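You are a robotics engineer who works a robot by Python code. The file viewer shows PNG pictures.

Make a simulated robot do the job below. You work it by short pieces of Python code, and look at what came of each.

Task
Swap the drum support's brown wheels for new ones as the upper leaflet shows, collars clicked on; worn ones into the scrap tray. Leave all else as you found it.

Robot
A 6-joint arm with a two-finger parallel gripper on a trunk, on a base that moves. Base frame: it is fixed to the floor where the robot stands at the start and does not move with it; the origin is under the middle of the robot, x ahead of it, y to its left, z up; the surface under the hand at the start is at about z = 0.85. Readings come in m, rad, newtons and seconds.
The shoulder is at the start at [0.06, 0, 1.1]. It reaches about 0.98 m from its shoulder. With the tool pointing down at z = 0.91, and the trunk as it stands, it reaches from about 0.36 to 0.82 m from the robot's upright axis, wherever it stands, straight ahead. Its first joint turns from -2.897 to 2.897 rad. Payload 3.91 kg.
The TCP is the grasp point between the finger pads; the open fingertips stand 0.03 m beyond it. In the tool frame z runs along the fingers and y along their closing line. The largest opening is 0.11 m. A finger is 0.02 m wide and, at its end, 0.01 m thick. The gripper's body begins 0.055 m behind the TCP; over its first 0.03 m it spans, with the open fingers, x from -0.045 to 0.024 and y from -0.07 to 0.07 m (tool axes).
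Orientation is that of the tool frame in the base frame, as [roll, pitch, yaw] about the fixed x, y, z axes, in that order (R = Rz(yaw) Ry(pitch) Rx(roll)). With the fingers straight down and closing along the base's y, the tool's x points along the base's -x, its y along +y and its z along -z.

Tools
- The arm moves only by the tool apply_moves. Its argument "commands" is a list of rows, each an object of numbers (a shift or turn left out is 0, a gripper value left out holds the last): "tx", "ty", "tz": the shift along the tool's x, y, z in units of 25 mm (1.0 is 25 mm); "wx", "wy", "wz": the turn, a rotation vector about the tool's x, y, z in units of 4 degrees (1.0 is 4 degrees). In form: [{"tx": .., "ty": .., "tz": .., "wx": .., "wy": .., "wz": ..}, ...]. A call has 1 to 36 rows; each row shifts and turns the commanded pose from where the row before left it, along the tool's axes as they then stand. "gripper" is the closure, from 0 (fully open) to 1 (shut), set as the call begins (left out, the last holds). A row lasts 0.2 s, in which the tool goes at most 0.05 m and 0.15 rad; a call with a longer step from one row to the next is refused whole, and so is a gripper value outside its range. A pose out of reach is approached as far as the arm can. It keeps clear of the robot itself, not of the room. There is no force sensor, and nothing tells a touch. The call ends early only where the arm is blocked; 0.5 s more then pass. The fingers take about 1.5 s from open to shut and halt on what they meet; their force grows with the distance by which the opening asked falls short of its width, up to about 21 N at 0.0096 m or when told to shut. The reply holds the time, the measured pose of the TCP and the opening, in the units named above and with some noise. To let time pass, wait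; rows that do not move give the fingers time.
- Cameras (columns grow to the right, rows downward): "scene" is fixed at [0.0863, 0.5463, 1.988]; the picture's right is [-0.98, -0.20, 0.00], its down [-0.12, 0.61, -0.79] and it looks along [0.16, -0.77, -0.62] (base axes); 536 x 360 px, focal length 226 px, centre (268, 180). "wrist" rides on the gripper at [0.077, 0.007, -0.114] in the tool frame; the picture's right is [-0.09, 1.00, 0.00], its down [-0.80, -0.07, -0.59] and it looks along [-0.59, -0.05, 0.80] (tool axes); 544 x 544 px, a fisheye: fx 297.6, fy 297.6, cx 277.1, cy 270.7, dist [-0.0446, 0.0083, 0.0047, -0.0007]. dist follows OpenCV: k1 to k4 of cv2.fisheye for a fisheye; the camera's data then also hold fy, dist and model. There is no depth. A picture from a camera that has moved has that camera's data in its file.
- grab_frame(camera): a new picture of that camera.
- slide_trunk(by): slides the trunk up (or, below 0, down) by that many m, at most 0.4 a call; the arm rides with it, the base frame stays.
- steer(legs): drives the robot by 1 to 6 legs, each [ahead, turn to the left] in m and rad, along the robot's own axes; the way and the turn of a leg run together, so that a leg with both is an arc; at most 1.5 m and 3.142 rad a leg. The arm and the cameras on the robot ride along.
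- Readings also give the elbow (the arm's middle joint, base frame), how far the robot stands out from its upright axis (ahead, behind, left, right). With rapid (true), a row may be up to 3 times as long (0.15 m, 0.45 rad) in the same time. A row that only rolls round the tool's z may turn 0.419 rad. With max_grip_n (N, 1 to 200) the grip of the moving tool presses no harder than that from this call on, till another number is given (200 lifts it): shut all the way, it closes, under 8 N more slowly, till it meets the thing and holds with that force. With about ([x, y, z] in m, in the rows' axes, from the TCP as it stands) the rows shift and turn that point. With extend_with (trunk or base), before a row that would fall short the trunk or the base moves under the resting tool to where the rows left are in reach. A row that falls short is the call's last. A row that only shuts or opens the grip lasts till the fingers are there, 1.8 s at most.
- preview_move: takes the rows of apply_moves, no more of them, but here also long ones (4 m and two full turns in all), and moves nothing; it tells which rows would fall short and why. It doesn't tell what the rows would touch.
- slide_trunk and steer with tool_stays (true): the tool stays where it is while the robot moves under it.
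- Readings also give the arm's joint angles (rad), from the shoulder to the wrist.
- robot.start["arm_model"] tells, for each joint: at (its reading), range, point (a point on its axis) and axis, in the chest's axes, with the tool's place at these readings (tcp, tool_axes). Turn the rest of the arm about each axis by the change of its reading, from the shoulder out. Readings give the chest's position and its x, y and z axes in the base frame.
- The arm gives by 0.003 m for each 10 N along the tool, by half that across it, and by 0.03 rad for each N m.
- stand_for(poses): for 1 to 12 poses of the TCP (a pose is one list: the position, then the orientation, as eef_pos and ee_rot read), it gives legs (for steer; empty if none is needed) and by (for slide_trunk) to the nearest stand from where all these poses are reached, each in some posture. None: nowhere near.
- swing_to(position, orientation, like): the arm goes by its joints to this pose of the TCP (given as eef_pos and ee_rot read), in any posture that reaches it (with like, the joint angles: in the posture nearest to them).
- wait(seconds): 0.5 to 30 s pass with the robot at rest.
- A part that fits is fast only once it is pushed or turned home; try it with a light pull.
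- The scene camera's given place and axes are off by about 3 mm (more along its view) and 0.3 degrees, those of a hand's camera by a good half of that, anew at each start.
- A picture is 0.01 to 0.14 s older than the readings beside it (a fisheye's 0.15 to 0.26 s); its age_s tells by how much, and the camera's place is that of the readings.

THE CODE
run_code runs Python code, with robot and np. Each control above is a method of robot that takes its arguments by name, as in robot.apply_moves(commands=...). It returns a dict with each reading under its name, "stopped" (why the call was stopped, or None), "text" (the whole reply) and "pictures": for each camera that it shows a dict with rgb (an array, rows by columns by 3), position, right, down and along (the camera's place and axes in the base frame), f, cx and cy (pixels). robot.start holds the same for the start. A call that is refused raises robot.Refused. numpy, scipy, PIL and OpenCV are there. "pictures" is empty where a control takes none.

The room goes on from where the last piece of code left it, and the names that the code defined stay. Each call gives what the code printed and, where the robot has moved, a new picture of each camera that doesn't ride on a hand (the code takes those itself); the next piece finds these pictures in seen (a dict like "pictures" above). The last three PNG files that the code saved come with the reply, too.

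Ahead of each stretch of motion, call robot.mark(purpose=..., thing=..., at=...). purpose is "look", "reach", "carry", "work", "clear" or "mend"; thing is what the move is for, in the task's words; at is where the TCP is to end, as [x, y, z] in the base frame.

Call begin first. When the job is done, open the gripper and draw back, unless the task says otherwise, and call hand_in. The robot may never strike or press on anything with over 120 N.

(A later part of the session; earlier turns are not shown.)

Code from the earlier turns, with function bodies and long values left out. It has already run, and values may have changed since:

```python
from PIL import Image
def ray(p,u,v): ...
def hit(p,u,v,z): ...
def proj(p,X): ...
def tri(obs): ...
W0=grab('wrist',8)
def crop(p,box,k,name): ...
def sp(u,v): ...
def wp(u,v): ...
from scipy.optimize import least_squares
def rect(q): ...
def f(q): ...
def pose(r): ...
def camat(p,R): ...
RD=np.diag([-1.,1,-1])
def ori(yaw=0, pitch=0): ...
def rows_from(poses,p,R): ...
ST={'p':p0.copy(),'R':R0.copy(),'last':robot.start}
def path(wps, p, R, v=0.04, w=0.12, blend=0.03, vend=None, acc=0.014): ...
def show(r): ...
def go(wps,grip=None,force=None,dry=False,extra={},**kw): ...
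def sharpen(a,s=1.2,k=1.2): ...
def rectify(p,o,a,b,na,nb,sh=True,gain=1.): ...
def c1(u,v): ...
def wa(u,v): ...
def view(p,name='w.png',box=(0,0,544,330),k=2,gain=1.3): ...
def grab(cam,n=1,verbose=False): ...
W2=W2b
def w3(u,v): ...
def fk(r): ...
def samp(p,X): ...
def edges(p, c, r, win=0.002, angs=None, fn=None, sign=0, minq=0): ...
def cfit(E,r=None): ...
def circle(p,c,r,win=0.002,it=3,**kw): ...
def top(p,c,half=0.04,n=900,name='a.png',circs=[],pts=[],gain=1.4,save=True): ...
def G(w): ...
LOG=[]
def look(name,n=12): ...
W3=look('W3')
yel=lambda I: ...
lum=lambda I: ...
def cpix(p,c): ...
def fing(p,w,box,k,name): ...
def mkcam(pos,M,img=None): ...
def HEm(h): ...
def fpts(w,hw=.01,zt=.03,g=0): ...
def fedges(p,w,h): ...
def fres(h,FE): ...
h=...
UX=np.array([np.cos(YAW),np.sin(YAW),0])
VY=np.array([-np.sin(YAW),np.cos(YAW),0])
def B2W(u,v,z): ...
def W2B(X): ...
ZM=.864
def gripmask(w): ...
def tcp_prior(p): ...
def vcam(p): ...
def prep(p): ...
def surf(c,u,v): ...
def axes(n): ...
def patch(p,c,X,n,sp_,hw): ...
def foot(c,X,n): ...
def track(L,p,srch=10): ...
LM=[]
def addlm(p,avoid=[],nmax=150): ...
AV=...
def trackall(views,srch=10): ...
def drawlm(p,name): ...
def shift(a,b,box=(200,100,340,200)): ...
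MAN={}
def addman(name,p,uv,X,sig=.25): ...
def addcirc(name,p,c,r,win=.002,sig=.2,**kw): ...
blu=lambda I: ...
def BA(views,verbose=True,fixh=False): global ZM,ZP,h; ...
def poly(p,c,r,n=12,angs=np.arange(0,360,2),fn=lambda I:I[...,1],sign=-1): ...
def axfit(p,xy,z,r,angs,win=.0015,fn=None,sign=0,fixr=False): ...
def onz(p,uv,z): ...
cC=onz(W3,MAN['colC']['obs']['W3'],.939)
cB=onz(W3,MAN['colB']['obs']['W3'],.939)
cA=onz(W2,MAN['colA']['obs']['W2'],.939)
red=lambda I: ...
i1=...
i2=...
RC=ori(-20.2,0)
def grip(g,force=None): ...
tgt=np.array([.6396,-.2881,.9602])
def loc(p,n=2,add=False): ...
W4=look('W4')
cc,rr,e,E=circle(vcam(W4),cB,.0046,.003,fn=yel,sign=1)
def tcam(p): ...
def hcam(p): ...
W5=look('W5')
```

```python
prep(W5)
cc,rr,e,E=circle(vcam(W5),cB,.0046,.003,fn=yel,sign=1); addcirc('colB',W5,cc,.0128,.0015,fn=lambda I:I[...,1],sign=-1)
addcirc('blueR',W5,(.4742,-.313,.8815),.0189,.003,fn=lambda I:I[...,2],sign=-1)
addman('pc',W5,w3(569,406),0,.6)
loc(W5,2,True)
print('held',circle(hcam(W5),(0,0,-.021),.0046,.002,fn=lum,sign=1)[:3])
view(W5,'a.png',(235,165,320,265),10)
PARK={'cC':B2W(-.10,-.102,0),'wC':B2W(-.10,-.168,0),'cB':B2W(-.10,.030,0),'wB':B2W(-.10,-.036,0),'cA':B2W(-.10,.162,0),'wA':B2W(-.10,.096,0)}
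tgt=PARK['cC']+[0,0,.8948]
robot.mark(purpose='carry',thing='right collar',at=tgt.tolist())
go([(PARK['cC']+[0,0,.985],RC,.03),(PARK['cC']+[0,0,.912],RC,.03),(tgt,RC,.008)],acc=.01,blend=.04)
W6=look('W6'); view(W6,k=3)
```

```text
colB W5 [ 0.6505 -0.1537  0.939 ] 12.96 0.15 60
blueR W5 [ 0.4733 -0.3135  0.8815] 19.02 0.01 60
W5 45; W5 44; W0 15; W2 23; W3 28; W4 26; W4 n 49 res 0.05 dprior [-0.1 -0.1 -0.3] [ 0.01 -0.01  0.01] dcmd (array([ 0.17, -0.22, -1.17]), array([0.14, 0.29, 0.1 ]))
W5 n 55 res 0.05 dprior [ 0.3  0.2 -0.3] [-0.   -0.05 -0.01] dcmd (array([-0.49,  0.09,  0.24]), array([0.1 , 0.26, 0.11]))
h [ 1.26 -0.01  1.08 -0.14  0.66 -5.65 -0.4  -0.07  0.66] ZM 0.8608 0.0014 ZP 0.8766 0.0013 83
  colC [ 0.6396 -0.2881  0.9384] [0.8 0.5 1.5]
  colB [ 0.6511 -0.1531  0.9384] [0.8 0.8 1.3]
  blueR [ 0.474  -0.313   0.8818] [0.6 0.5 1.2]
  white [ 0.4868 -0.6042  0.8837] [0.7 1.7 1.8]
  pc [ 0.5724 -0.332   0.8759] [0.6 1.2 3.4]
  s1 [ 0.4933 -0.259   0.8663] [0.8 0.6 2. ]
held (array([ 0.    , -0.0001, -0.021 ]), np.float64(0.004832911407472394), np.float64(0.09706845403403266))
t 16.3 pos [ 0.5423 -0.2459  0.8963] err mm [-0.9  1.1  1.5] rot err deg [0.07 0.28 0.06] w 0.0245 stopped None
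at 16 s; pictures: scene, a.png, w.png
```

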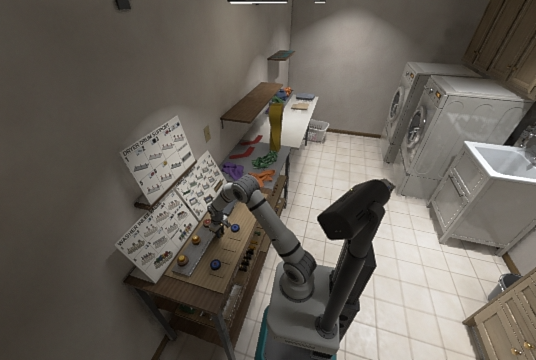

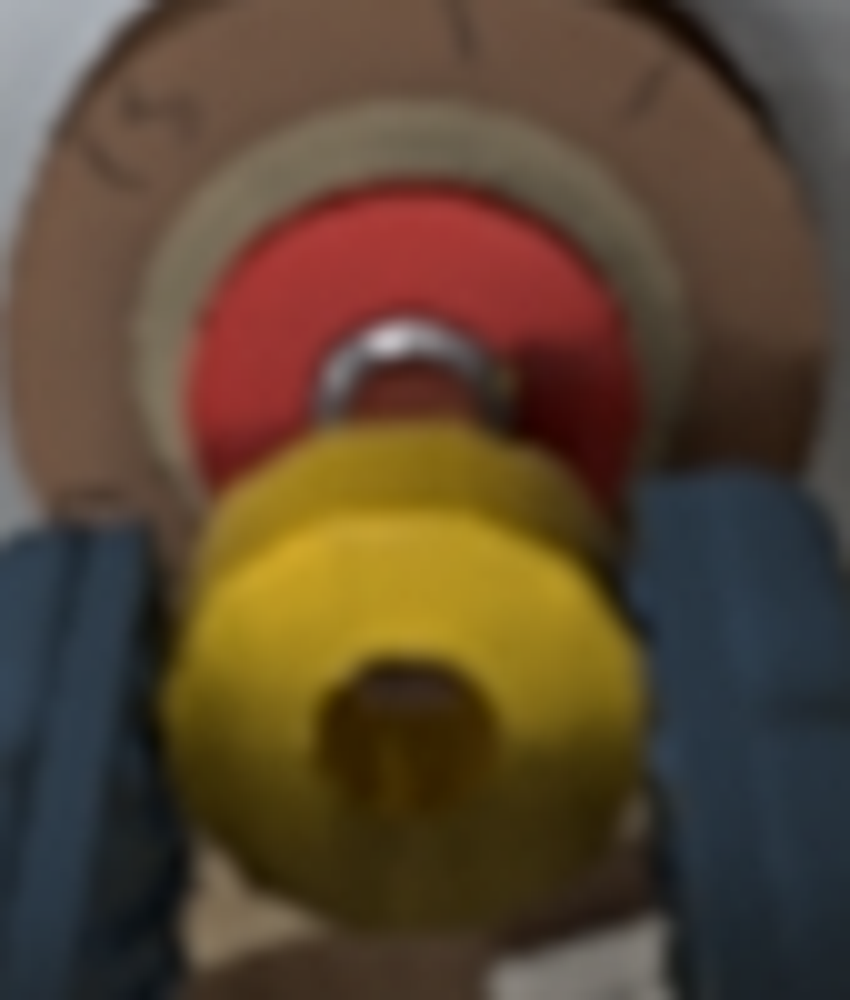

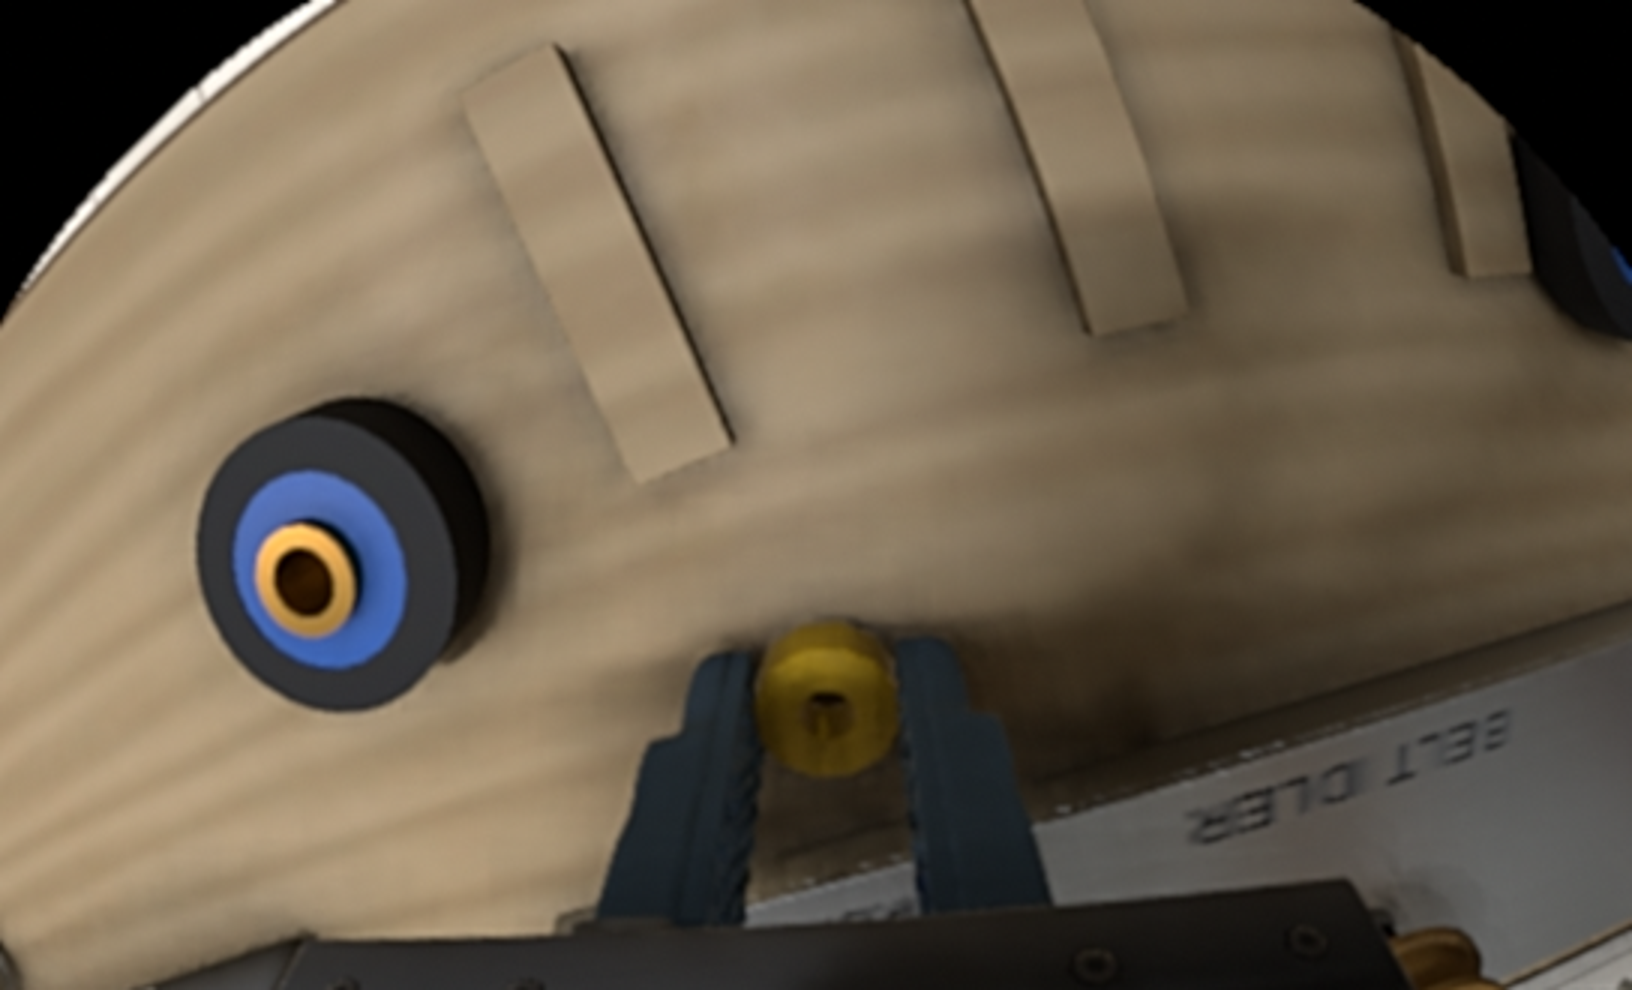

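```python
prep(W6)
addcirc('blueR',W6,(.474,-.313,.8818),.019,.003,fn=lambda I:I[...,2],sign=-1)
addman('s1',W6,w3(640,484),0,.7)
addman('s1b',W6,w3(732,440),(.495,-.242,.866),.5); addman('s1b',W2,w3(892,197),0,.6); addman('s1b',W3,w3(918,19),0,.6); addman('s1b',W5,w3(754,15),0,.6)
loc(W6,3,True)
ms=[L for L in LM if L['kind']=='mat' and 'sd' in L and L['sd'][2]<.003]
print(np.array([np.r_[W2B(L['X']),L['sd'][2],len(L['obs'])] for L in ms]))
cm=vcam(W6); c=MAN['blueR']['X']
print('bush',axfit(W6,c[:2],.885,.01,np.r_[0:360:5],.002,fn=lambda I:I[...,0],sign=-1))
print('bore',axfit(W6,c[:2],.885,.005,np.r_[0:360:5],.002,fn=lambda I:I[...,0],sign=1))
print('tyre top',axfit(W6,c[:2],.881,.029,np.r_[200:350:3],.002,fn=lum,sign=1))
print('tyre bot',axfit(W6,c[:2],.862,.029,np.r_[40:160:3],.003,fn=lum,sign=1,fixr=True))
print('collar bottom',axfit({**W6,'tcp':(np.zeros(3),RD)},np.zeros(2),-.034,.0128,np.r_[130:230:3],.0015,fn=yel,sign=-1,fixr=True))
print('collar top',circle(hcam(W6),(0,0,-.021),.0046,.002,fn=lum,sign=1)[:3],W6['tcp'][0])
view(W6,'a.png',(230,185,330,275),10,1.6)
```

```text
blueR W6 [ 0.4736 -0.3113  0.8818] 18.55 0.02 60
W6 18; W6 17; W0 13; W2 39; W3 30; W4 28; W5 47; W4 n 51 res 0.05 dprior [ 0.1 -0.  -0.7] [ 0.01 -0.03  0.02] dcmd (array([ 0.34, -0.18, -1.54]), array([0.14, 0.27, 0.11]))
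W5 n 57 res 0.05 dprior [ 0.5  0.3 -0.5] [-0.   -0.06  0.  ] dcmd (array([-0.32,  0.15,  0.01]), array([0.1 , 0.26, 0.12]))
W6 n 38 res 0.1 dprior [0. 0. 1.] [-0.01  0.03 -0.04] dcmd (array([-0.4 ,  0.49,  1.49]), array([0.14, 0.31, 0.06]))
h [ 1.23  0.07  1.1   0.21  0.79 -5.39 -0.4  -0.06  0.65] ZM 0.8585 0.0012 ZP 0.8753 0.001 104
  colC [ 0.64   -0.2882  0.9374] [0.8 0.4 1.4]
  colB [ 0.6514 -0.1528  0.9377] [0.8 0.7 1.3]
  blueR [ 0.4736 -0.3133  0.8802] [0.5 0.5 1. ]
  white [ 0.4868 -0.6059  0.8821] [0.7 1.6 1.7]
  pc [ 0.5726 -0.3323  0.8747] [0.6 1.1 3.3]
  s1 [ 0.493  -0.2588  0.8637] [0.6 0.5 1.5]
  s1b [ 0.4938 -0.2415  0.8609] [0.5 0.4 1.4]
[[-0.1517 -0.0348  0.8646  0.0021  2.    ]
 [-0.1531 -0.1172  0.8664  0.0015  2.    ]
 [-0.1535 -0.0236  0.8657  0.0022  2.    ]
 [-0.1692 -0.0241  0.8637  0.0015  3.    ]
 [-0.1674 -0.1055  0.8656  0.0015  2.    ]
 [-0.1762 -0.094   0.8611  0.0016  2.    ]
 [-0.1991 -0.0247  0.865   0.0015  2.    ]
 [-0.1999 -0.0129  0.86    0.0015  2.    ]
 [-0.1805 -0.012   0.861   0.0014  3.    ]
 [-0.1681 -0.1152  0.8663  0.0015  2.    ]
 [-0.2084 -0.0435  0.8604  0.0021  1.    ]
 [-0.0158 -0.2414  0.8585  0.0013  2.    ]
 [-0.17    0.0294  0.8588  0.0015  2.    ]
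 [-0.1935 -0.0497  0.8585  0.0015  3.    ]
 [-0.2138 -0.0921  0.8611  0.0015  1.    ]
 [-0.1966 -0.1258  0.8642  0.0018  1.    ]
 [-0.165  -0.0497  0.8577  0.0016  3.    ]
 [-0.1879 -0.1145  0.8655  0.0014  2.    ]
 [-0.1773 -0.1232  0.8652  0.0021  2.    ]
 [-0.2114 -0.053   0.8591  0.0015  2.    ]
 [-0.2075 -0.1312  0.859   0.0014  2.    ]
 [-0.1368 -0.1351  0.8588  0.002   1.    ]
 [-0.0461 -0.2434  0.8586  0.0013  3.    ]
 [-0.145  -0.0429  0.8585  0.0016  3.    ]
 [-0.0359 -0.2413  0.8584  0.0013  2.    ]
 [-0.1374 -0.1367  0.8585  0.0013  2.    ]
 [-0.0815 -0.284   0.8609  0.0017  1.    ]
 [-0.0355 -0.2413  0.8583  0.0013  2.    ]
 [-0.1373 -0.1364  0.8596  0.0014  1.    ]
 [-0.1382 -0.1446  0.8597  0.0014  1.    ]
 [-0.1147 -0.1631  0.8584  0.0013  4.    ]
 [-0.1502 -0.0389  0.8637  0.0021  2.    ]
 [-0.1696 -0.0186  0.8644  0.0026  2.    ]
 [-0.1478 -0.027   0.8654  0.0023  2.    ]
 [-0.2193 -0.1002  0.8669  0.0026  2.    ]
 [-0.1713 -0.1199  0.8659  0.0015  2.    ]
 [-0.1463 -0.1156  0.8667  0.0014  2.    ]
 [-0.1425  0.0439  0.8637  0.0016  2.    ]
 [-0.1446 -0.0383  0.8632  0.002   2.    ]
 [-0.1486 -0.1103  0.8661  0.0015  2.    ]
 [-0.1344 -0.1467  0.8584  0.0012  2.    ]
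 [-0.1608 -0.1172  0.8663  0.0015  2.    ]
 [-0.1489 -0.1355  0.8555  0.0014  2.    ]
 [-0.2075 -0.0866  0.8559  0.0023  2.    ]]
bush (np.float64(0.8844), np.float64(10.78), 72, np.float64(0.1))
bore (np.float64(0.8844), np.float64(6.43), 72, np.float64(0.01))
tyre top (np.float64(0.8804), np.float64(28.32), 50, np.float64(0.01))
tyre bot (np.float64(0.8638), np.float64(29.0), 40, np.float64(0.0))
collar bottom (np.float64(-0.032), np.float64(12.8), 34, np.float64(0.08))
collar top (array([-0.   , -0.   , -0.021]), np.float64(0.004745864586788978), np.float64(0.18537155465307797)) [ 0.5428 -0.2465  0.8963]
at 16 s; pictures: a.png
```

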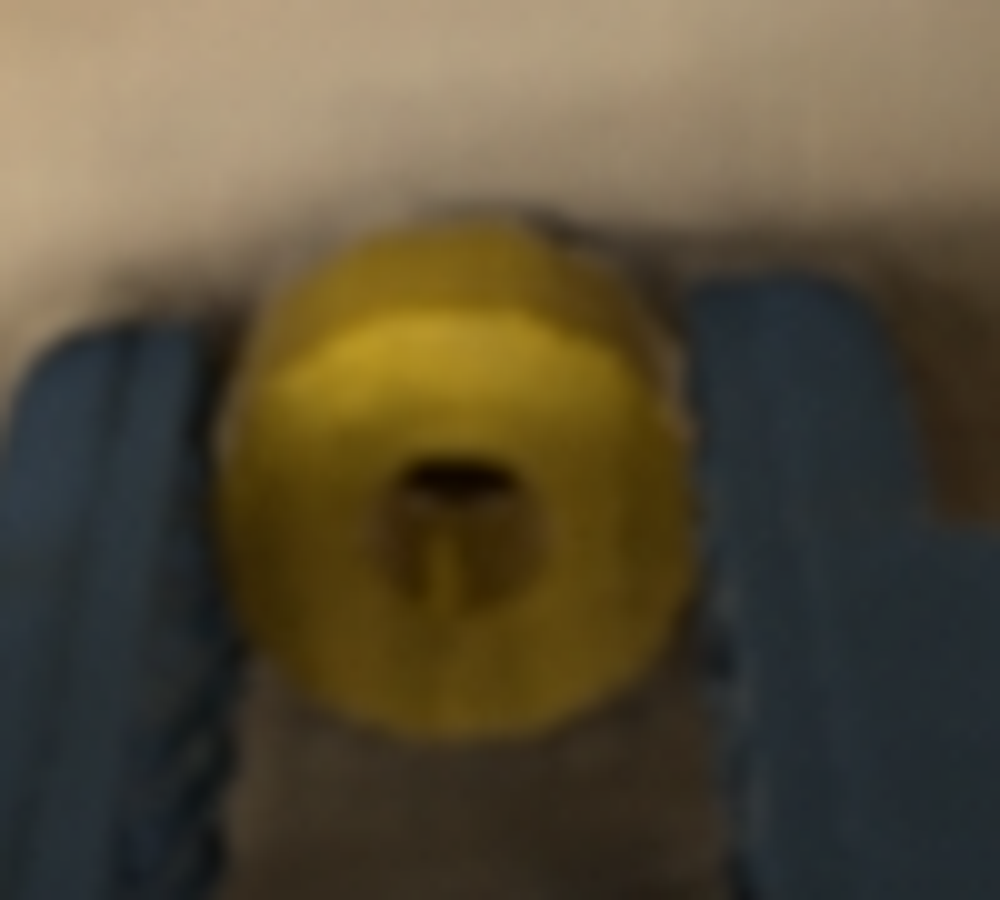

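```python
go([(ST['p']+[0,0,-.0045],RC,.004)],acc=.006)
W7=look('W7')
robot.mark(purpose='clear',thing='right collar',at=ST['p'].tolist())
grip(G(.046))
W8=look('W8')
for p in (W7,W8):
    prep(p); addcirc('blueR',p,MAN['blueR']['X'],.019,.003,fn=lambda I:I[...,2],sign=-1); loc(p,1)
    print('collar top',circle(hcam(p),(0,0,-.021),.0046,.002,fn=lum,sign=1)[:3],circle(hcam(p),(0,0,-.021),.0128,.002,fn=yel,sign=-1,angs=np.r_[-50:50:3])[:3],p['tcp'][0])
view(W7,'a.png',(220,185,340,275),8,1.6);view(W8,'b.png',(220,185,340,275),8,1.6)
```

```text
t 16.9 pos [ 0.5436 -0.2482  0.8932] err mm [ 0.4 -1.2  2.9] rot err deg [0.14 0.13 0.06] w 0.0245 stopped None
t 17.7 pos [ 0.544  -0.2463  0.893 ] err mm [0.8 0.7 2.7] rot err deg [0.03 0.17 0.06] w 0.0464 stopped None
blueR W7 [ 0.474  -0.3143  0.8802] 19.01 0.02 60
W7 29; Traceback (most recent call last):
  File "code23", line 8, in <module>
    prep(p); addcirc('blueR',p,MAN['blueR']['X'],.019,.003,fn=lambda I:I[...,2],sign=-1); loc(p,1)
                                                                                          ~~~^^^^^
  File "code19", line 13, in loc
    prep(p); trackall([p],10); BA(LOG,False); trackall([p],4)
                               ~~^^^^^^^^^^^
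  File "code17", line 25, in BA
    P0=np.array([p['prior'][0] for p in views]);R0s=np.array([p['prior'][1] for p in views]);X0=np.array([L['X'] for L in Ls])
                 ~^^^^^^^^^
KeyError: 'prior'
at 18 s; pictures: scene
```

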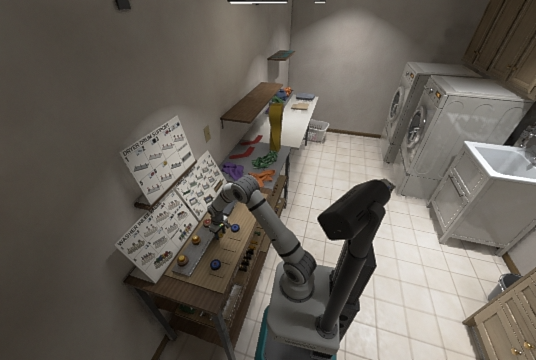

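```python
def look(name,n=12):
    p=grab('wrist',n); p['read']=ST['last']; p['name']=name; prep(p); LOG.append(p); return p
prep(W8)
for p in (W7,W8):
    addcirc('blueR',p,MAN['blueR']['X'],.019,.003,fn=lambda I:I[...,2],sign=-1); loc(p,0)
BA(LOG,5)
for p in (W6,W7,W8):
    print('collar top',circle(hcam(p),(0,0,-.021),.0046,.002,fn=lum,sign=1)[:3],p['tcp'][0],p['prior'][0],p['read']['joint angles'])
print(shift(W7['f32'],W8['f32'],(258,205,292,262)),shift(W6['f32'],W7['f32'],(258,205,292,262)),shift(W7['f32'],W8['f32'],(60,120,260,200)))
view(W7,'a.png',(220,185,340,275),8,1.6);view(W8,'b.png',(220,185,340,275),8,1.6)
```

```text
blueR W7 [ 0.474  -0.3143  0.8802] 19.01 0.02 60
W7 29; W7 27; blueR W8 [ 0.474  -0.3144  0.8802] 19.18 0.01 60
W8 26; W8 24; W4 n 51 res 0.05 dprior [ 0.  -0.1 -0.3] [ 0.02 -0.03  0.03] dcmd (array([ 0.27, -0.19, -1.17]), array([0.15, 0.27, 0.12]))
W5 n 57 res 0.05 dprior [ 0.4  0.3 -0.2] [ 0.   -0.06  0.01] dcmd (array([-0.38,  0.16,  0.31]), array([0.1 , 0.25, 0.13]))
W6 n 46 res 0.12 dprior [ 0.1 -0.2  1.4] [ 0.01 -0.01 -0.04] dcmd (array([-0.3 ,  0.33,  1.92]), array([0.15, 0.28, 0.06]))
W7 n 28 res 0.11 dprior [-0.1  0.4 -0.3] [-0.02  0.04 -0.03] dcmd (array([-0.  ,  0.19,  2.09]), array([0.1 , 0.2 , 0.08]))
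W8 n 25 res 0.13 dprior [-0.2 -0.2 -1.2] [-0.01 -0.   -0.  ] dcmd (array([0.02, 0.43, 0.47]), array([0.04, 0.16, 0.1 ]))
h [ 1.25  0.13  1.1   0.52  0.63 -5.25 -0.4  -0.07  0.66] ZM 0.8591 0.0011 ZP 0.876 0.0009 113
  colC [ 0.6398 -0.2881  0.9381] [0.7 0.4 1.3]
  colB [ 0.6512 -0.153   0.9383] [0.7 0.7 1.2]
  blueR [ 0.4738 -0.3132  0.8808] [0.4 0.4 0.9]
  white [ 0.4869 -0.6054  0.8829] [0.6 1.5 1.6]
  pc [ 0.5725 -0.3322  0.8754] [0.5 1.1 3.3]
  s1 [ 0.4931 -0.2588  0.8645] [0.5 0.5 1.5]
  s1b [ 0.4938 -0.2416  0.8617] [0.5 0.4 1.3]
collar top (array([-0.   ,  0.   , -0.021]), np.float64(0.004747669182447066), np.float64(0.18905426600783135)) [ 0.5429 -0.2467  0.8967] [ 0.5427 -0.2465  0.8953] [0.473, 0.721, 0.0, 1.782, 0.0, 0.644, -0.122]
collar top (array([ 0.   , -0.   , -0.021]), np.float64(0.004756865240092137), np.float64(0.09219693957499084)) [ 0.5432 -0.2468  0.8924] [ 0.5433 -0.2473  0.8927] [0.473, 0.726, 0.0, 1.782, 0.0, 0.637, -0.122]
collar top (array([ 0.0007, -0.0003, -0.021 ]), np.float64(0.004843826360781837), np.float64(0.08936379236508876)) [ 0.5432 -0.2466  0.8908] [ 0.5434 -0.2464  0.8919] [0.473, 0.728, 0.0, 1.782, 0.0, 0.635, -0.122]
[-0.2669  1.0161] [-0.1091  0.5837] [-1.5647  1.0452]
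at 18 s; pictures: a.png, b.png
```

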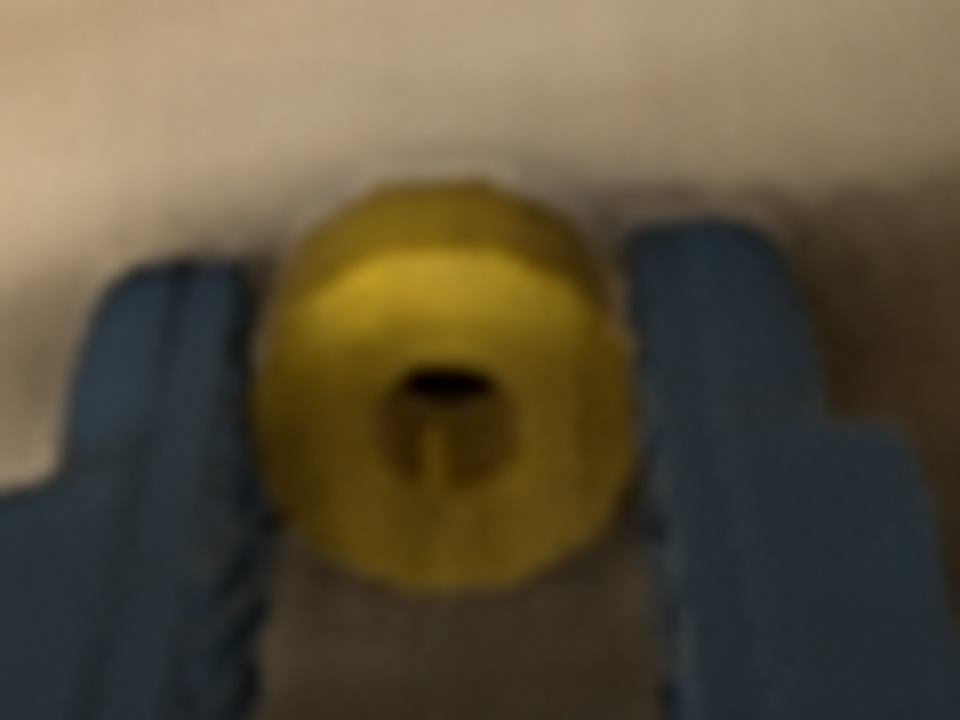

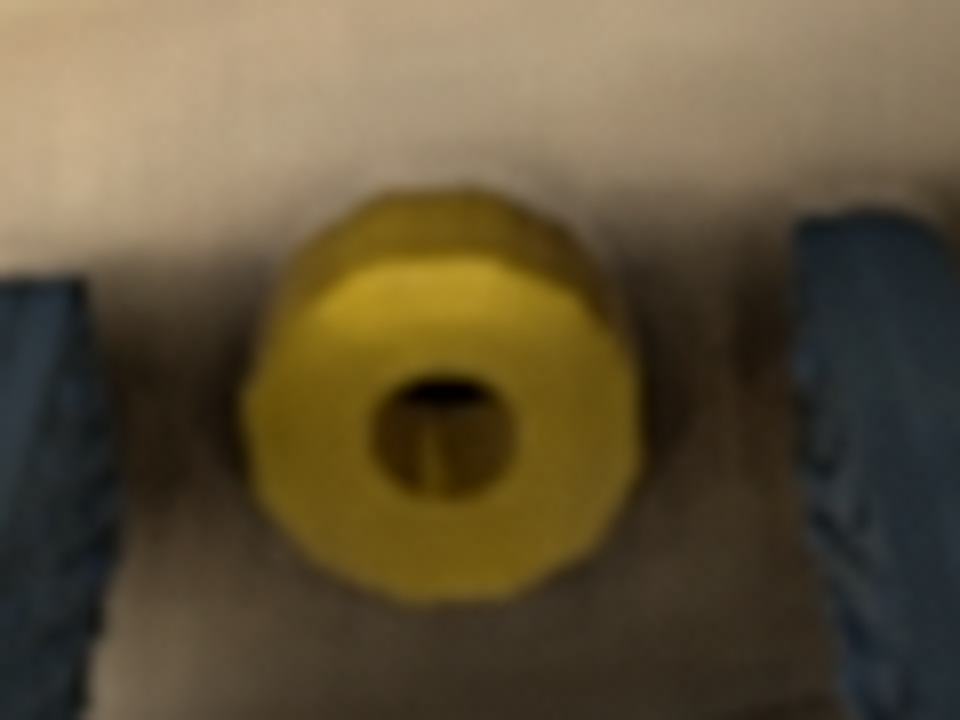

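```python
AX={'C':MAN['colC']['X'].copy(),'B':MAN['colB']['X'].copy()}
PK={'cC':np.r_[W8['tcp'][0][:2],0]}
def at(c,z): return np.array([c[0],c[1],z])
AV+= [(at(v,.868),.02) for v in PARK.values()]
tgt=at(AX['C'],.9505)
robot.mark(purpose='reach',thing='right washer',at=tgt.tolist())
go([(at(ST['p'],.99),RC,.03),(at(tgt,.99),RC,.03),(at(tgt,.965),RC,.02),(tgt,RC,.008)],acc=.01,blend=.035)
W9=look('W9')
def std(p):
    for nm in ('blueR',):
        q=proj(vcam(p),MAN[nm]['X'])
        if 25<q[1]<290 and 40<q[0]<500: addcirc(nm,p,MAN[nm]['X'],.019,.003,fn=lambda I:I[...,2],sign=-1)
std(W9)
cc,rr,e,E=circle(vcam(W9),AX['B'],.0046,.003,fn=yel,sign=1); addcirc('colB',W9,cc,.0128,.0015,fn=lambda I:I[...,1],sign=-1)
loc(W9,1,True)
view(W9,'a.png',(200,170,350,285),8,1.5)
```

```text
t 20.6 pos [ 0.6389 -0.2875  0.9518] err mm [-0.9  0.6  1.3] rot err deg [0.18 0.24 0.05] w 0.0468 stopped None
colB W9 [ 0.6495 -0.1547  0.9383] 12.8 0.14 60
W9 36; W9 38; W0 12; W2 39; W3 31; W4 30; W5 48; W6 18; W7 28; W8 24; W9 n 41 res 0.05 dprior [ 0.2 -0.1  1.8] [ 0.03 -0.    0.  ] dcmd (array([-0.39,  0.8 ,  1.56]), array([0.17, 0.24, 0.12]))
h [ 1.12  0.19  1.08  0.86  1.49 -5.12 -0.4  -0.06  0.65] ZM 0.8587 0.001 ZP 0.8758 0.0009 119
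  colC [ 0.6397 -0.288   0.9378] [0.7 0.4 1.3]
  colB [ 0.6511 -0.1531  0.938 ] [0.7 0.6 1.1]
  blueR [ 0.4738 -0.3131  0.8809] [0.4 0.4 0.9]
  white [ 0.4867 -0.6055  0.8826] [0.6 1.5 1.6]
  pc [ 0.5724 -0.3321  0.8752] [0.5 1.1 3.3]
  s1 [ 0.4931 -0.2588  0.8644] [0.5 0.5 1.4]
  s1b [ 0.4938 -0.2416  0.8616] [0.4 0.4 1.3]
at 21 s; pictures: scene, a.png
```

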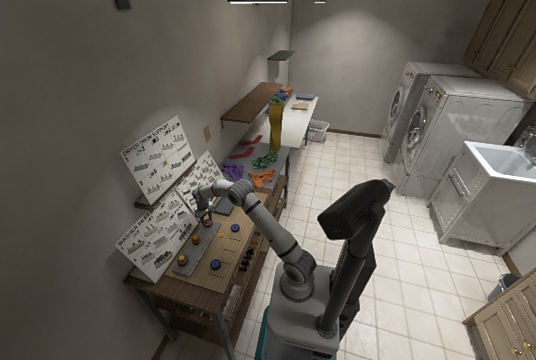

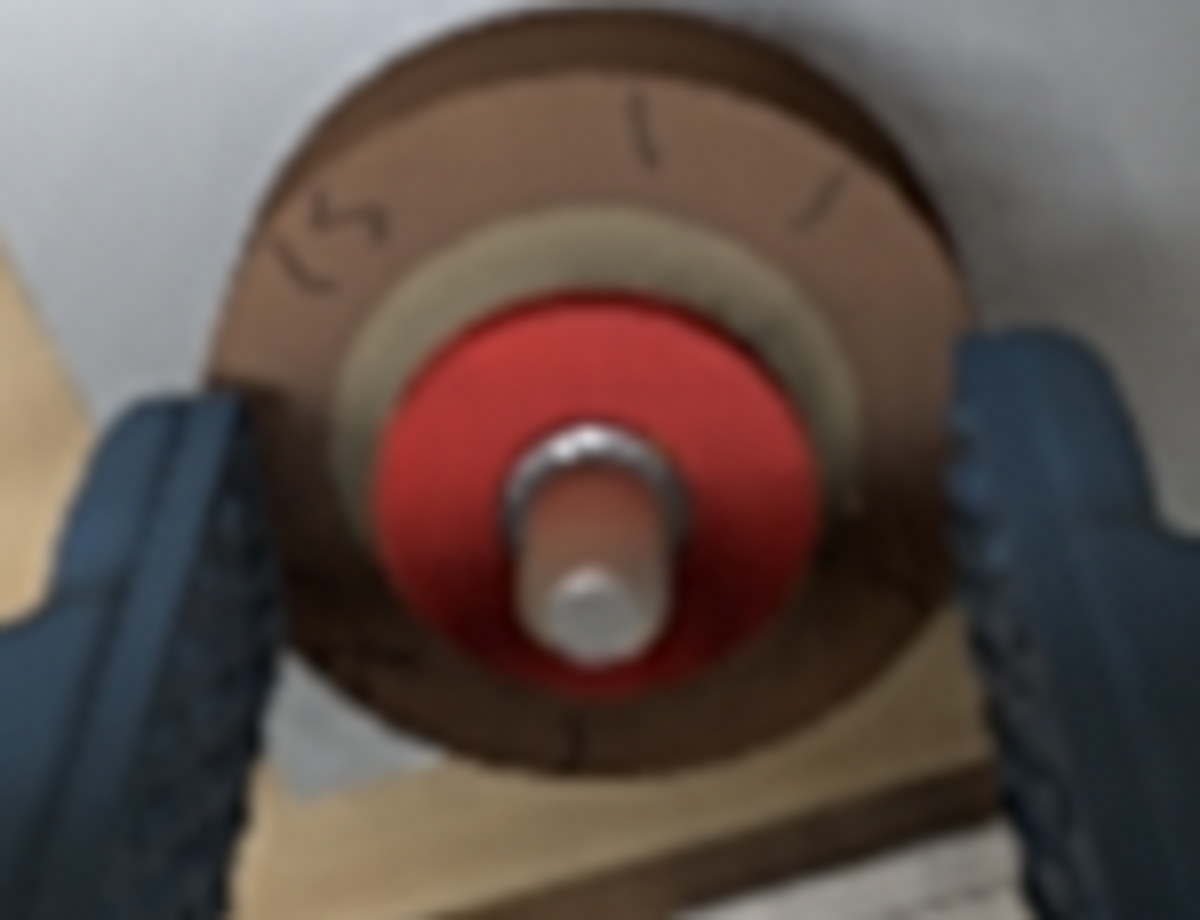

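```python
xy=MAN['colC']['X'][:2]
print('tcp',W9['tcp'][0],W9['prior'][0])
A0=-20
print('washer top far',axfit(W9,xy,.924,.0147,np.r_[-95:95:3]+A0,.0015,fn=lambda I:np.log(I[...,0]+5)-np.log(I[...,1]+5),sign=-1))
print('washer near',axfit(W9,xy,.921,.0147,np.r_[85:275:3]+A0,.0015,fn=lambda I:np.log(I[...,0]+5)-np.log(I[...,1]+5),sign=-1))
print('washer hole',axfit(W9,xy,.924,.0062,np.r_[70:290:3]+A0,.001,fn=lambda I:np.log(I[...,0]+5)-np.log(I[...,1]+5),sign=1))
print('hub',axfit(W9,xy,.918,.019,np.r_[85:275:3]+A0,.002,fn=red,sign=1))
print('tyre top near',axfit(W9,xy,.917,.0283,np.r_[125:235:3]+A0,.0015,fn=lum,sign=-1,fixr=True))
print('tyre bot near',axfit(W9,xy,.90,.0283,np.r_[110:250:3]+A0,.002,fn=lum,sign=1,fixr=True))
print('tip',axfit(W9,xy,.938,.003,np.r_[80:280:6]+A0,.001,fn=lum,sign=-1))
top(vcam(W9),at(xy,.924),half=.022,n=900,gain=1.7,circs=[(at(xy,.924),.0147),(at(xy,.921),.0147),(at(xy,.924),.006),(at(xy,.927),.0045),(at(xy,.936),.0045),(at(xy,.938),.003)])
```

```text
tcp [ 0.6394 -0.2873  0.9521] [ 0.6392 -0.2872  0.9503]
washer top far (np.float64(0.9237), np.float64(15.26), 64, np.float64(0.23))
washer near (np.float64(0.9225), np.float64(15.27), 64, np.float64(0.08))
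washer hole (np.float64(0.9246), np.float64(6.65), 74, np.float64(0.14))
hub (np.float64(0.9169), np.float64(19.07), 64, np.float64(0.19))
tyre top near (np.float64(0.915), np.float64(28.3), 37, np.float64(0.08))
tyre bot near (np.float64(0.8981), np.float64(28.3), 47, np.float64(0.09))
tip (np.float64(0.9394), np.float64(3.93), 34, np.float64(0.21))
at 21 s; pictures: a.png
```

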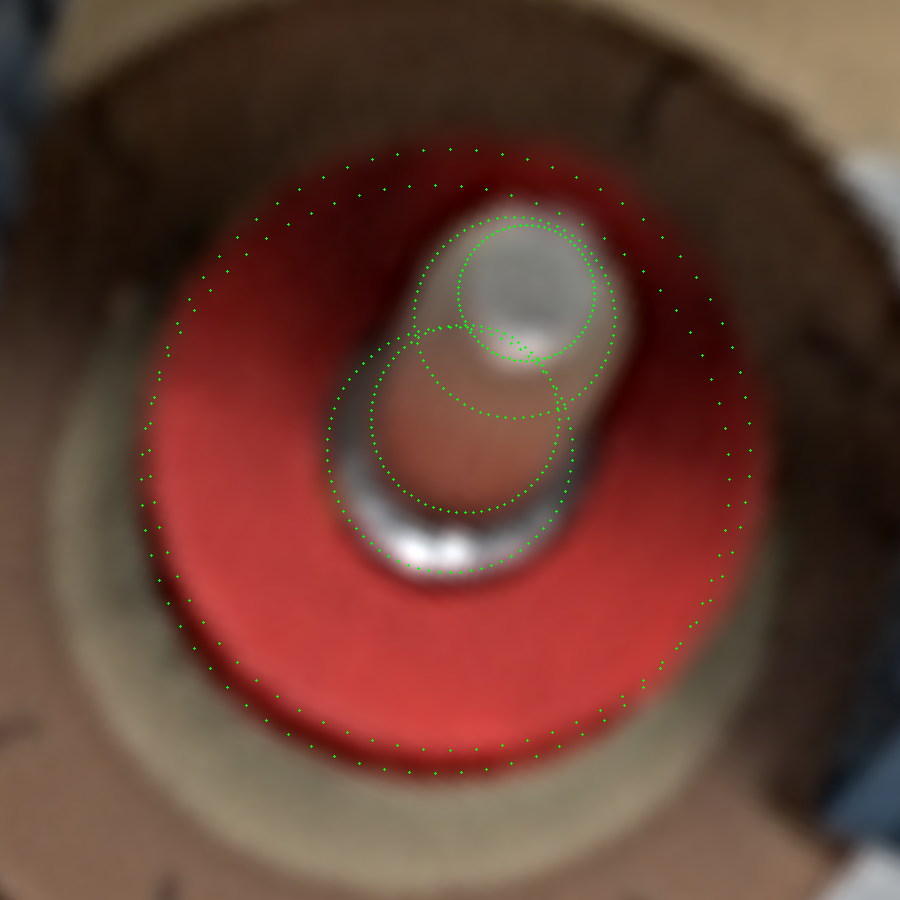

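```python
for p in LOG:
    if p['name'] in ('W2','W3','W5','W6','W9'): p['sp']=.0016
robot.mark(purpose='work',thing='right washer',at=[tgt[0],tgt[1],.985])
grip(1)
W10=look('W10')
def colB(p):
    cc,rr,e,E=circle(vcam(p),MAN['colB']['X'],.0046,.003,fn=yel,sign=1); addcirc('colB',p,cc,.0128,.0015,fn=lambda I:I[...,1],sign=-1)
colB(W10); loc(W10,4)
view(W10,'a.png',(200,170,350,285),8,1.5)
rg=lambda I:np.log(I[...,0]+5)-np.log(I[...,1]+5)
print('hole in hand',circle(hcam(W10),(0,0,-.027),.0065,.001,fn=rg,sign=1,angs=np.r_[60:300:4])[:3])
```

```text
t 21.7 pos [ 0.6371 -0.2875  0.9509] err mm [-2.7  0.6  0.4] rot err deg [0.07 0.28 0.06] w 0.0285 stopped None
colB W10 [ 0.6516 -0.1519  0.938 ] 13.13 0.15 60
W10 41; W10 40; W7 n 29 res 0.11 dprior [-0.   0.4  0.1] [-0.02  0.05 -0.02] dcmd (array([0.08, 0.14, 2.51]), array([0.1 , 0.21, 0.09]))
W8 n 25 res 0.14 dprior [-0.2 -0.3 -0.7] [-0.01  0.    0.  ] dcmd (array([0.1 , 0.38, 0.89]), array([0.04, 0.17, 0.1 ]))
W9 n 41 res 0.04 dprior [0.1 0.1 2.4] [ 0.   -0.01  0.  ] dcmd (array([-0.5 ,  0.94,  2.22]), array([0.14, 0.24, 0.12]))
W10 n 41 res 0.05 dprior [ 0.1 -0.2 -0.4] [ 0.01  0.02 -0.  ] dcmd (array([-0.61,  0.59, -0.3 ]), array([0.15, 0.28, 0.13]))
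h [ 1.22  0.19  1.14  0.9   0.72 -5.15 -0.4  -0.07  0.64] ZM 0.8594 0.001 ZP 0.8766 0.0009 120
  colC [ 0.6395 -0.2879  0.9386] [0.8 0.4 1.3]
  colB [ 0.6508 -0.1533  0.9389] [0.7 0.6 1.1]
  blueR [ 0.4739 -0.3129  0.8816] [0.4 0.4 0.9]
  white [ 0.4868 -0.605   0.8832] [0.6 1.6 1.6]
  pc [ 0.5724 -0.3319  0.8761] [0.5 1.1 3.3]
  s1 [ 0.4931 -0.2587  0.8652] [0.5 0.5 1.5]
  s1b [ 0.4939 -0.2416  0.8624] [0.5 0.4 1.3]
hole in hand (array([ 0.002 , -0.0006, -0.027 ]), np.float64(0.006889918146400113), np.float64(0.09843204758813988))
at 22 s; pictures: scene, a.png
```

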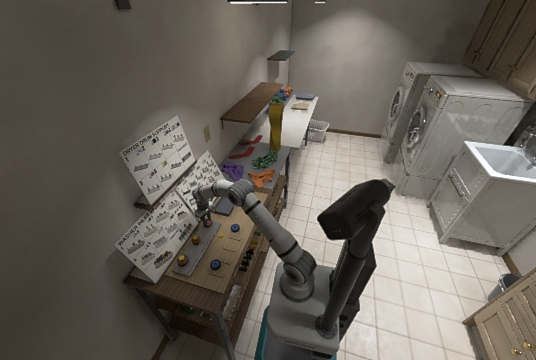

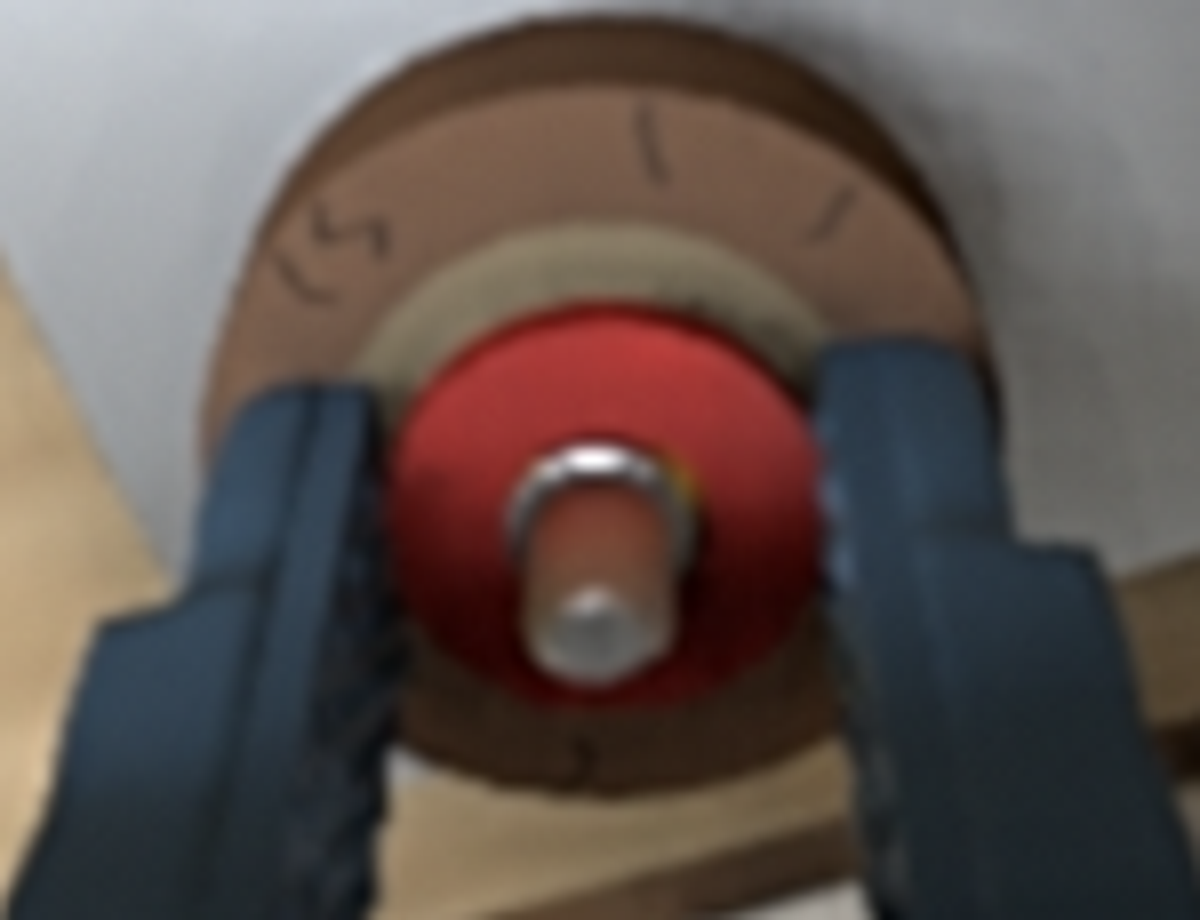

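```python
def go(wps,grip=None,force=None,dry=False,extra={},settle=0,**kw):
    ps=path(wps,ST['p'],ST['R'],**kw); rows=rows_from(ps,ST['p'],ST['R'])+[{}]*settle
    if dry:
        print(len(rows),robot.preview_move(commands=rows[:36])['text']); return
    a=dict(extra)
    if grip is not None: a['gripper']=float(grip)
    if force is not None: a['max_grip_n']=force
    for i in range(0,len(rows),36):
        r=robot.apply_moves(commands=rows[i:i+36],**a); ST['last']=r
        if r['stopped']:
            print(r['text']); ST['p'],ST['R']=pose(r); raise RuntimeError('stopped')
    ST['p'],ST['R']=ps[-1]; show(r); return r
tgt=at(PARK['wC'],.8899)
robot.mark(purpose='carry',thing='right washer',at=tgt.tolist())
go([(at(ST['p'],.975),RC,.012),(at(ST['p'],1.0),RC,.025),(at(tgt,.98),RC,.03),(at(tgt,.903),RC,.03),(tgt,RC,.008)],acc=.01,blend=.03)
W11=look('W11',6); W11['sp']=.0016
view(W11,'a.png',(200,170,350,285),6,1.5)
```

```text
t 24.6 pos [ 0.5352 -0.3137  0.8931] err mm [-2.  -1.   3.2] rot err deg [0.03 0.17 0.11] w 0.0285 stopped None
at 25 s; pictures: scene, a.png
```

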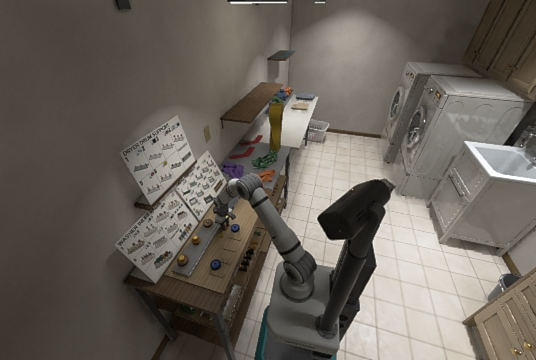

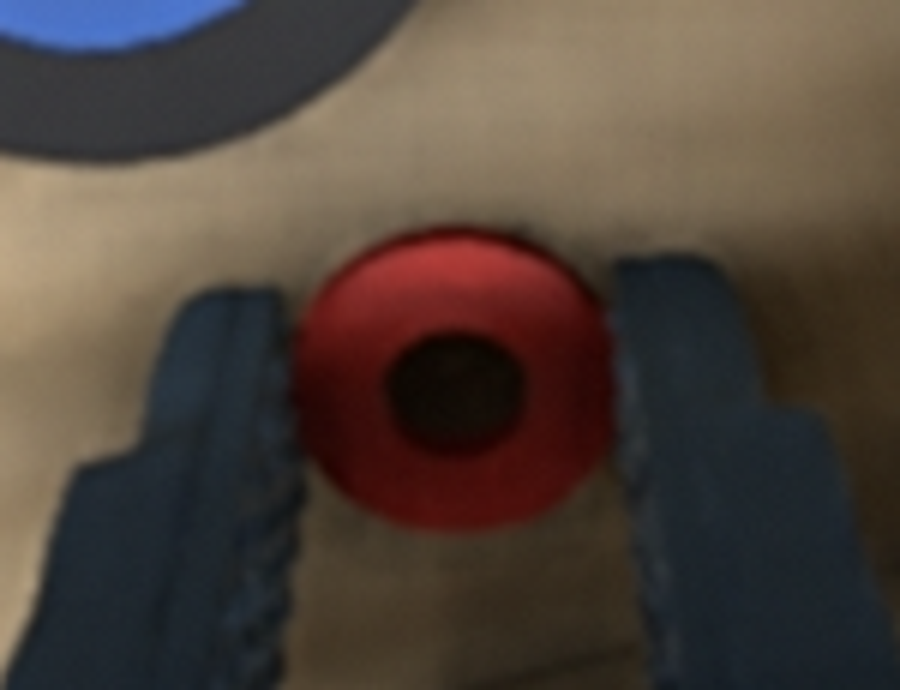

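```python
std(W11); loc(W11,1); print(W11['tcp'][0],W11['prior'][0])
robot.mark(purpose='clear',thing='right washer',at=ST['p'].tolist())
grip(G(.046))
W12=look('W12'); std(W12); loc(W12,2,True); print(W12['tcp'][0],W12['prior'][0])
def washer(p,c):
    cm=vcam(p); a=circle(cm,c,.015,.002,fn=rg,sign=-1)[:3]; return a
print(washer(W11,at(W11['tcp'][0],W11['tcp'][0][2]-.0265)))
print(washer(W12,at(W12['tcp'][0],ZM+.0015)))
view(W12,'a.png',(200,170,350,285),6,1.5); view(W12)
```

```text
blueR W11 [ 0.473  -0.3128  0.8816] 18.79 0.01 60
W11 14; W11 15; W11 n 16 res 0.2 dprior [0.6 0.1 0.6] [-0.   -0.02  0.03] dcmd (array([-1.25, -0.44,  2.22]), array([0.06, 0.11, 0.15]))
h [ 1.28  0.26  1.18  1.29  0.25 -4.99 -0.4  -0.07  0.64] ZM 0.8598 0.001 ZP 0.8762 0.0009 123
  colC [ 0.6397 -0.288   0.9383] [0.8 0.4 1.3]
  colB [ 0.651  -0.1531  0.9386] [0.7 0.6 1.1]
  blueR [ 0.4737 -0.313   0.8813] [0.4 0.4 0.9]
  white [ 0.4867 -0.6047  0.8839] [0.6 1.5 1.6]
  pc [ 0.5724 -0.3321  0.8757] [0.5 1.1 3.3]
  s1 [ 0.4931 -0.2587  0.8649] [0.5 0.5 1.5]
  s1b [ 0.4938 -0.2416  0.862 ] [0.5 0.4 1.3]
[ 0.5359 -0.3132  0.8921] [ 0.5353 -0.3133  0.8915]
t 25.4 pos [ 0.5352 -0.3137  0.8931] err mm [-2.  -1.   3.2] rot err deg [-0.01  0.07  0.11] w 0.0461 stopped None
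blueR W12 [ 0.4734 -0.3135  0.8813] 19.03 0.01 60
W12 14; W12 13; W0 12; W2 56; W3 33; W4 31; W5 49; W6 22; W7 29; W8 25; W9 39; W10 42; W11 27; W11 n 28 res 0.18 dprior [0.6 0.  0.7] [ 0.03 -0.03  0.02] dcmd (array([-1.33, -0.47,  2.38]), array([0.09, 0.1 , 0.14]))
W12 n 44 res 0.13 dprior [ 0.3  0.4 -0.4] [-0.04  0.01  0.04] dcmd (array([-1.36, -0.29,  1.65]), array([-0.05,  0.02,  0.16]))
h [ 1.19  0.29  1.18  1.49  0.79 -4.94 -0.4  -0.06  0.64] ZM 0.86 0.0009 ZP 0.8762 0.0009 157
  colC [ 0.6396 -0.2881  0.9384] [0.8 0.4 1.3]
  colB [ 0.6509 -0.1532  0.9386] [0.7 0.6 1. ]
  blueR [ 0.4737 -0.3131  0.8814] [0.4 0.4 0.8]
  white [ 0.4864 -0.6045  0.8843] [0.6 1.5 1.6]
  pc [ 0.5723 -0.3322  0.8758] [0.5 1.1 3.3]
  s1 [ 0.493  -0.2588  0.865 ] [0.5 0.5 1.5]
  s1b [ 0.4938 -0.2416  0.8621] [0.4 0.4 1.3]
[ 0.5358 -0.313   0.8915] [ 0.5355 -0.3134  0.8919]
(array([ 0.5364, -0.3132,  0.8658]), np.float64(0.015371246705819462), np.float64(0.19490674231096952))
(array([ 0.5365, -0.3138,  0.8615]), np.float64(0.015277866279722465), np.float64(0.11142585519474842))
at 25 s; pictures: scene, a.png, w.png
```

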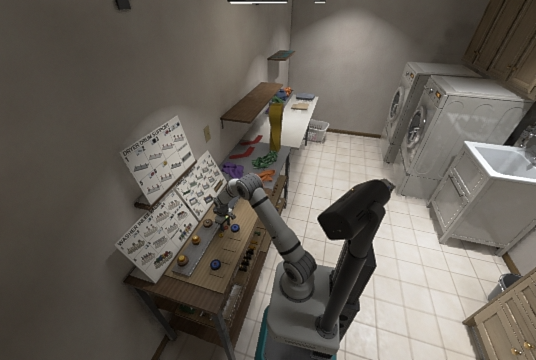

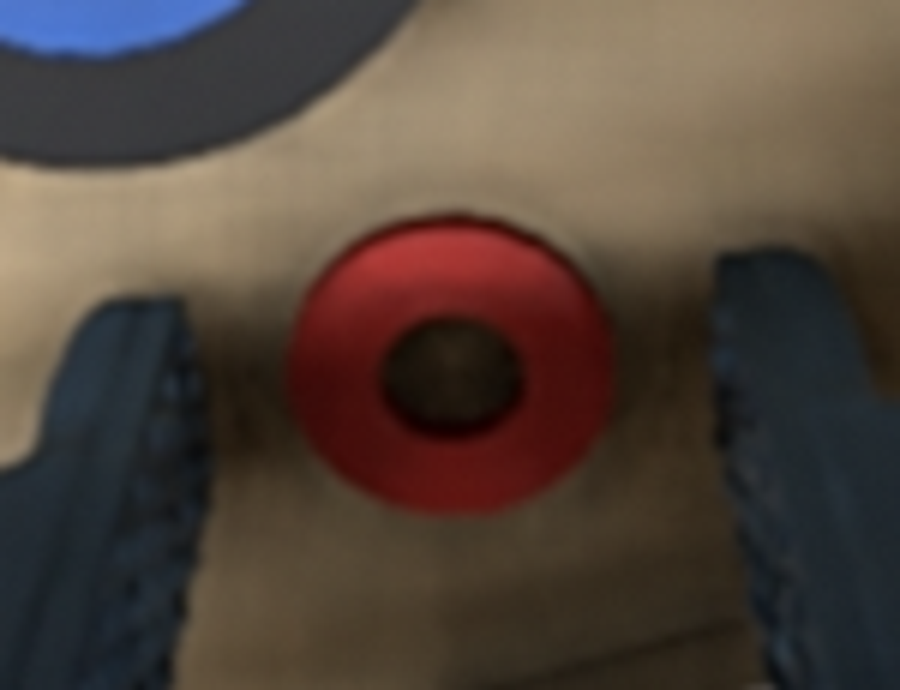

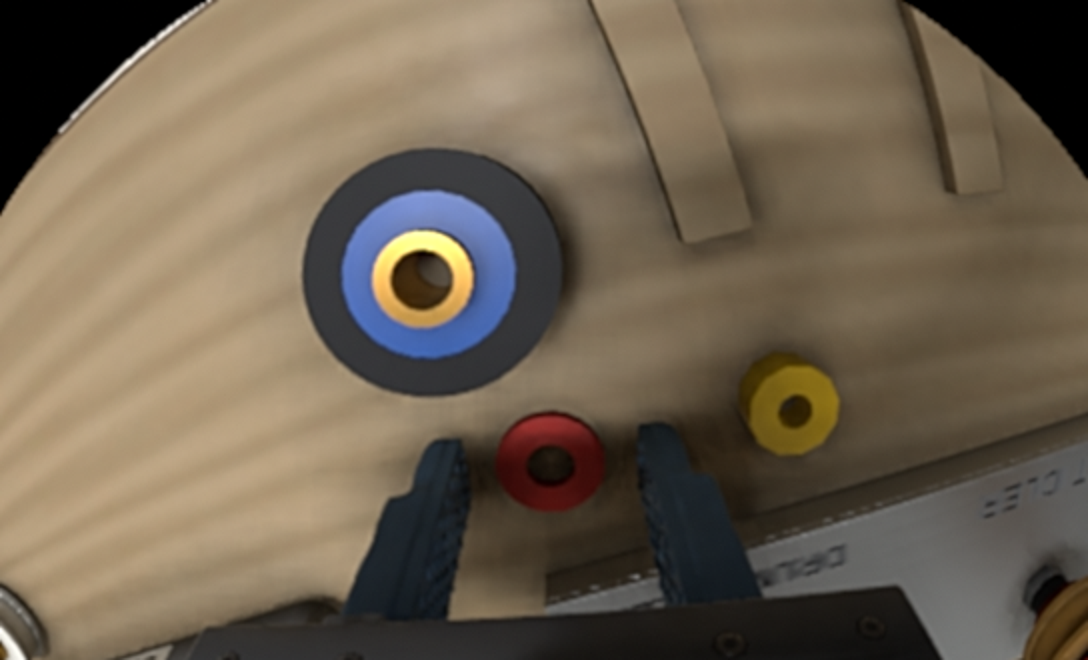

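```python
PK['wC']=np.array([.5365,-.3138,0])
def rectB(p,z,u0,u1,v0,v1,s=.0004,gain=1.5):
    return rectify(vcam(p),B2W(u1,v1,z),VY*(v0-v1),UX*(u0-u1),int((v1-v0)/s),int((u1-u0)/s),gain=gain)
for z,nm in ((.897,'a.png'),(.863,'b.png')):
    Image.fromarray(np.vstack([np.hstack([rectB(p,z,-.16,.08,-.54,-.22) for p in pp]) for pp in ((W2,W0),(W3,W5))])).save(nm)
for v,u in [(-.40,-.03),(-.41,-.03),(-.42,-.035),(-.39,-.02),(-.35,.0)]:
    for z in (.9,.96):
        p=B2W(u,v,z); print(u,v,p,robot.preview_move(commands=rows_from([(p,ori(-45,0))],ST['p'],ST['R']))['text'][:90])
for z in (.9,.96,1.0): print(robot.preview_move(commands=rows_from([(np.array([.4865,-.6045,z]),ori(-20,0))],ST['p'],ST['R']))['text'][:110])
```

```text
-0.03 -0.4 [ 0.5859 -0.5501  0.9   ] every row is in reach
-0.03 -0.4 [ 0.5859 -0.5501  0.96  ] every row is in reach
-0.03 -0.41 [ 0.585  -0.5601  0.9   ] every row is in reach
-0.03 -0.41 [ 0.585  -0.5601  0.96  ] every row is in reach
-0.035 -0.42 [ 0.5791 -0.5696  0.9   ] every row is in reach
-0.035 -0.42 [ 0.5791 -0.5696  0.96  ] every row is in reach
-0.02 -0.39 [ 0.5967 -0.5411  0.9   ] every row is in reach
-0.02 -0.39 [ 0.5967 -0.5411  0.96  ] every row is in reach
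0.0 -0.35 [ 0.6203 -0.5031  0.9   ] every row is in reach
0.0 -0.35 [ 0.6203 -0.5031  0.96  ] every row is in reach
every row is in reach
every row is in reach
every row is in reach
at 25 s; pictures: scene, a.png, b.png
```

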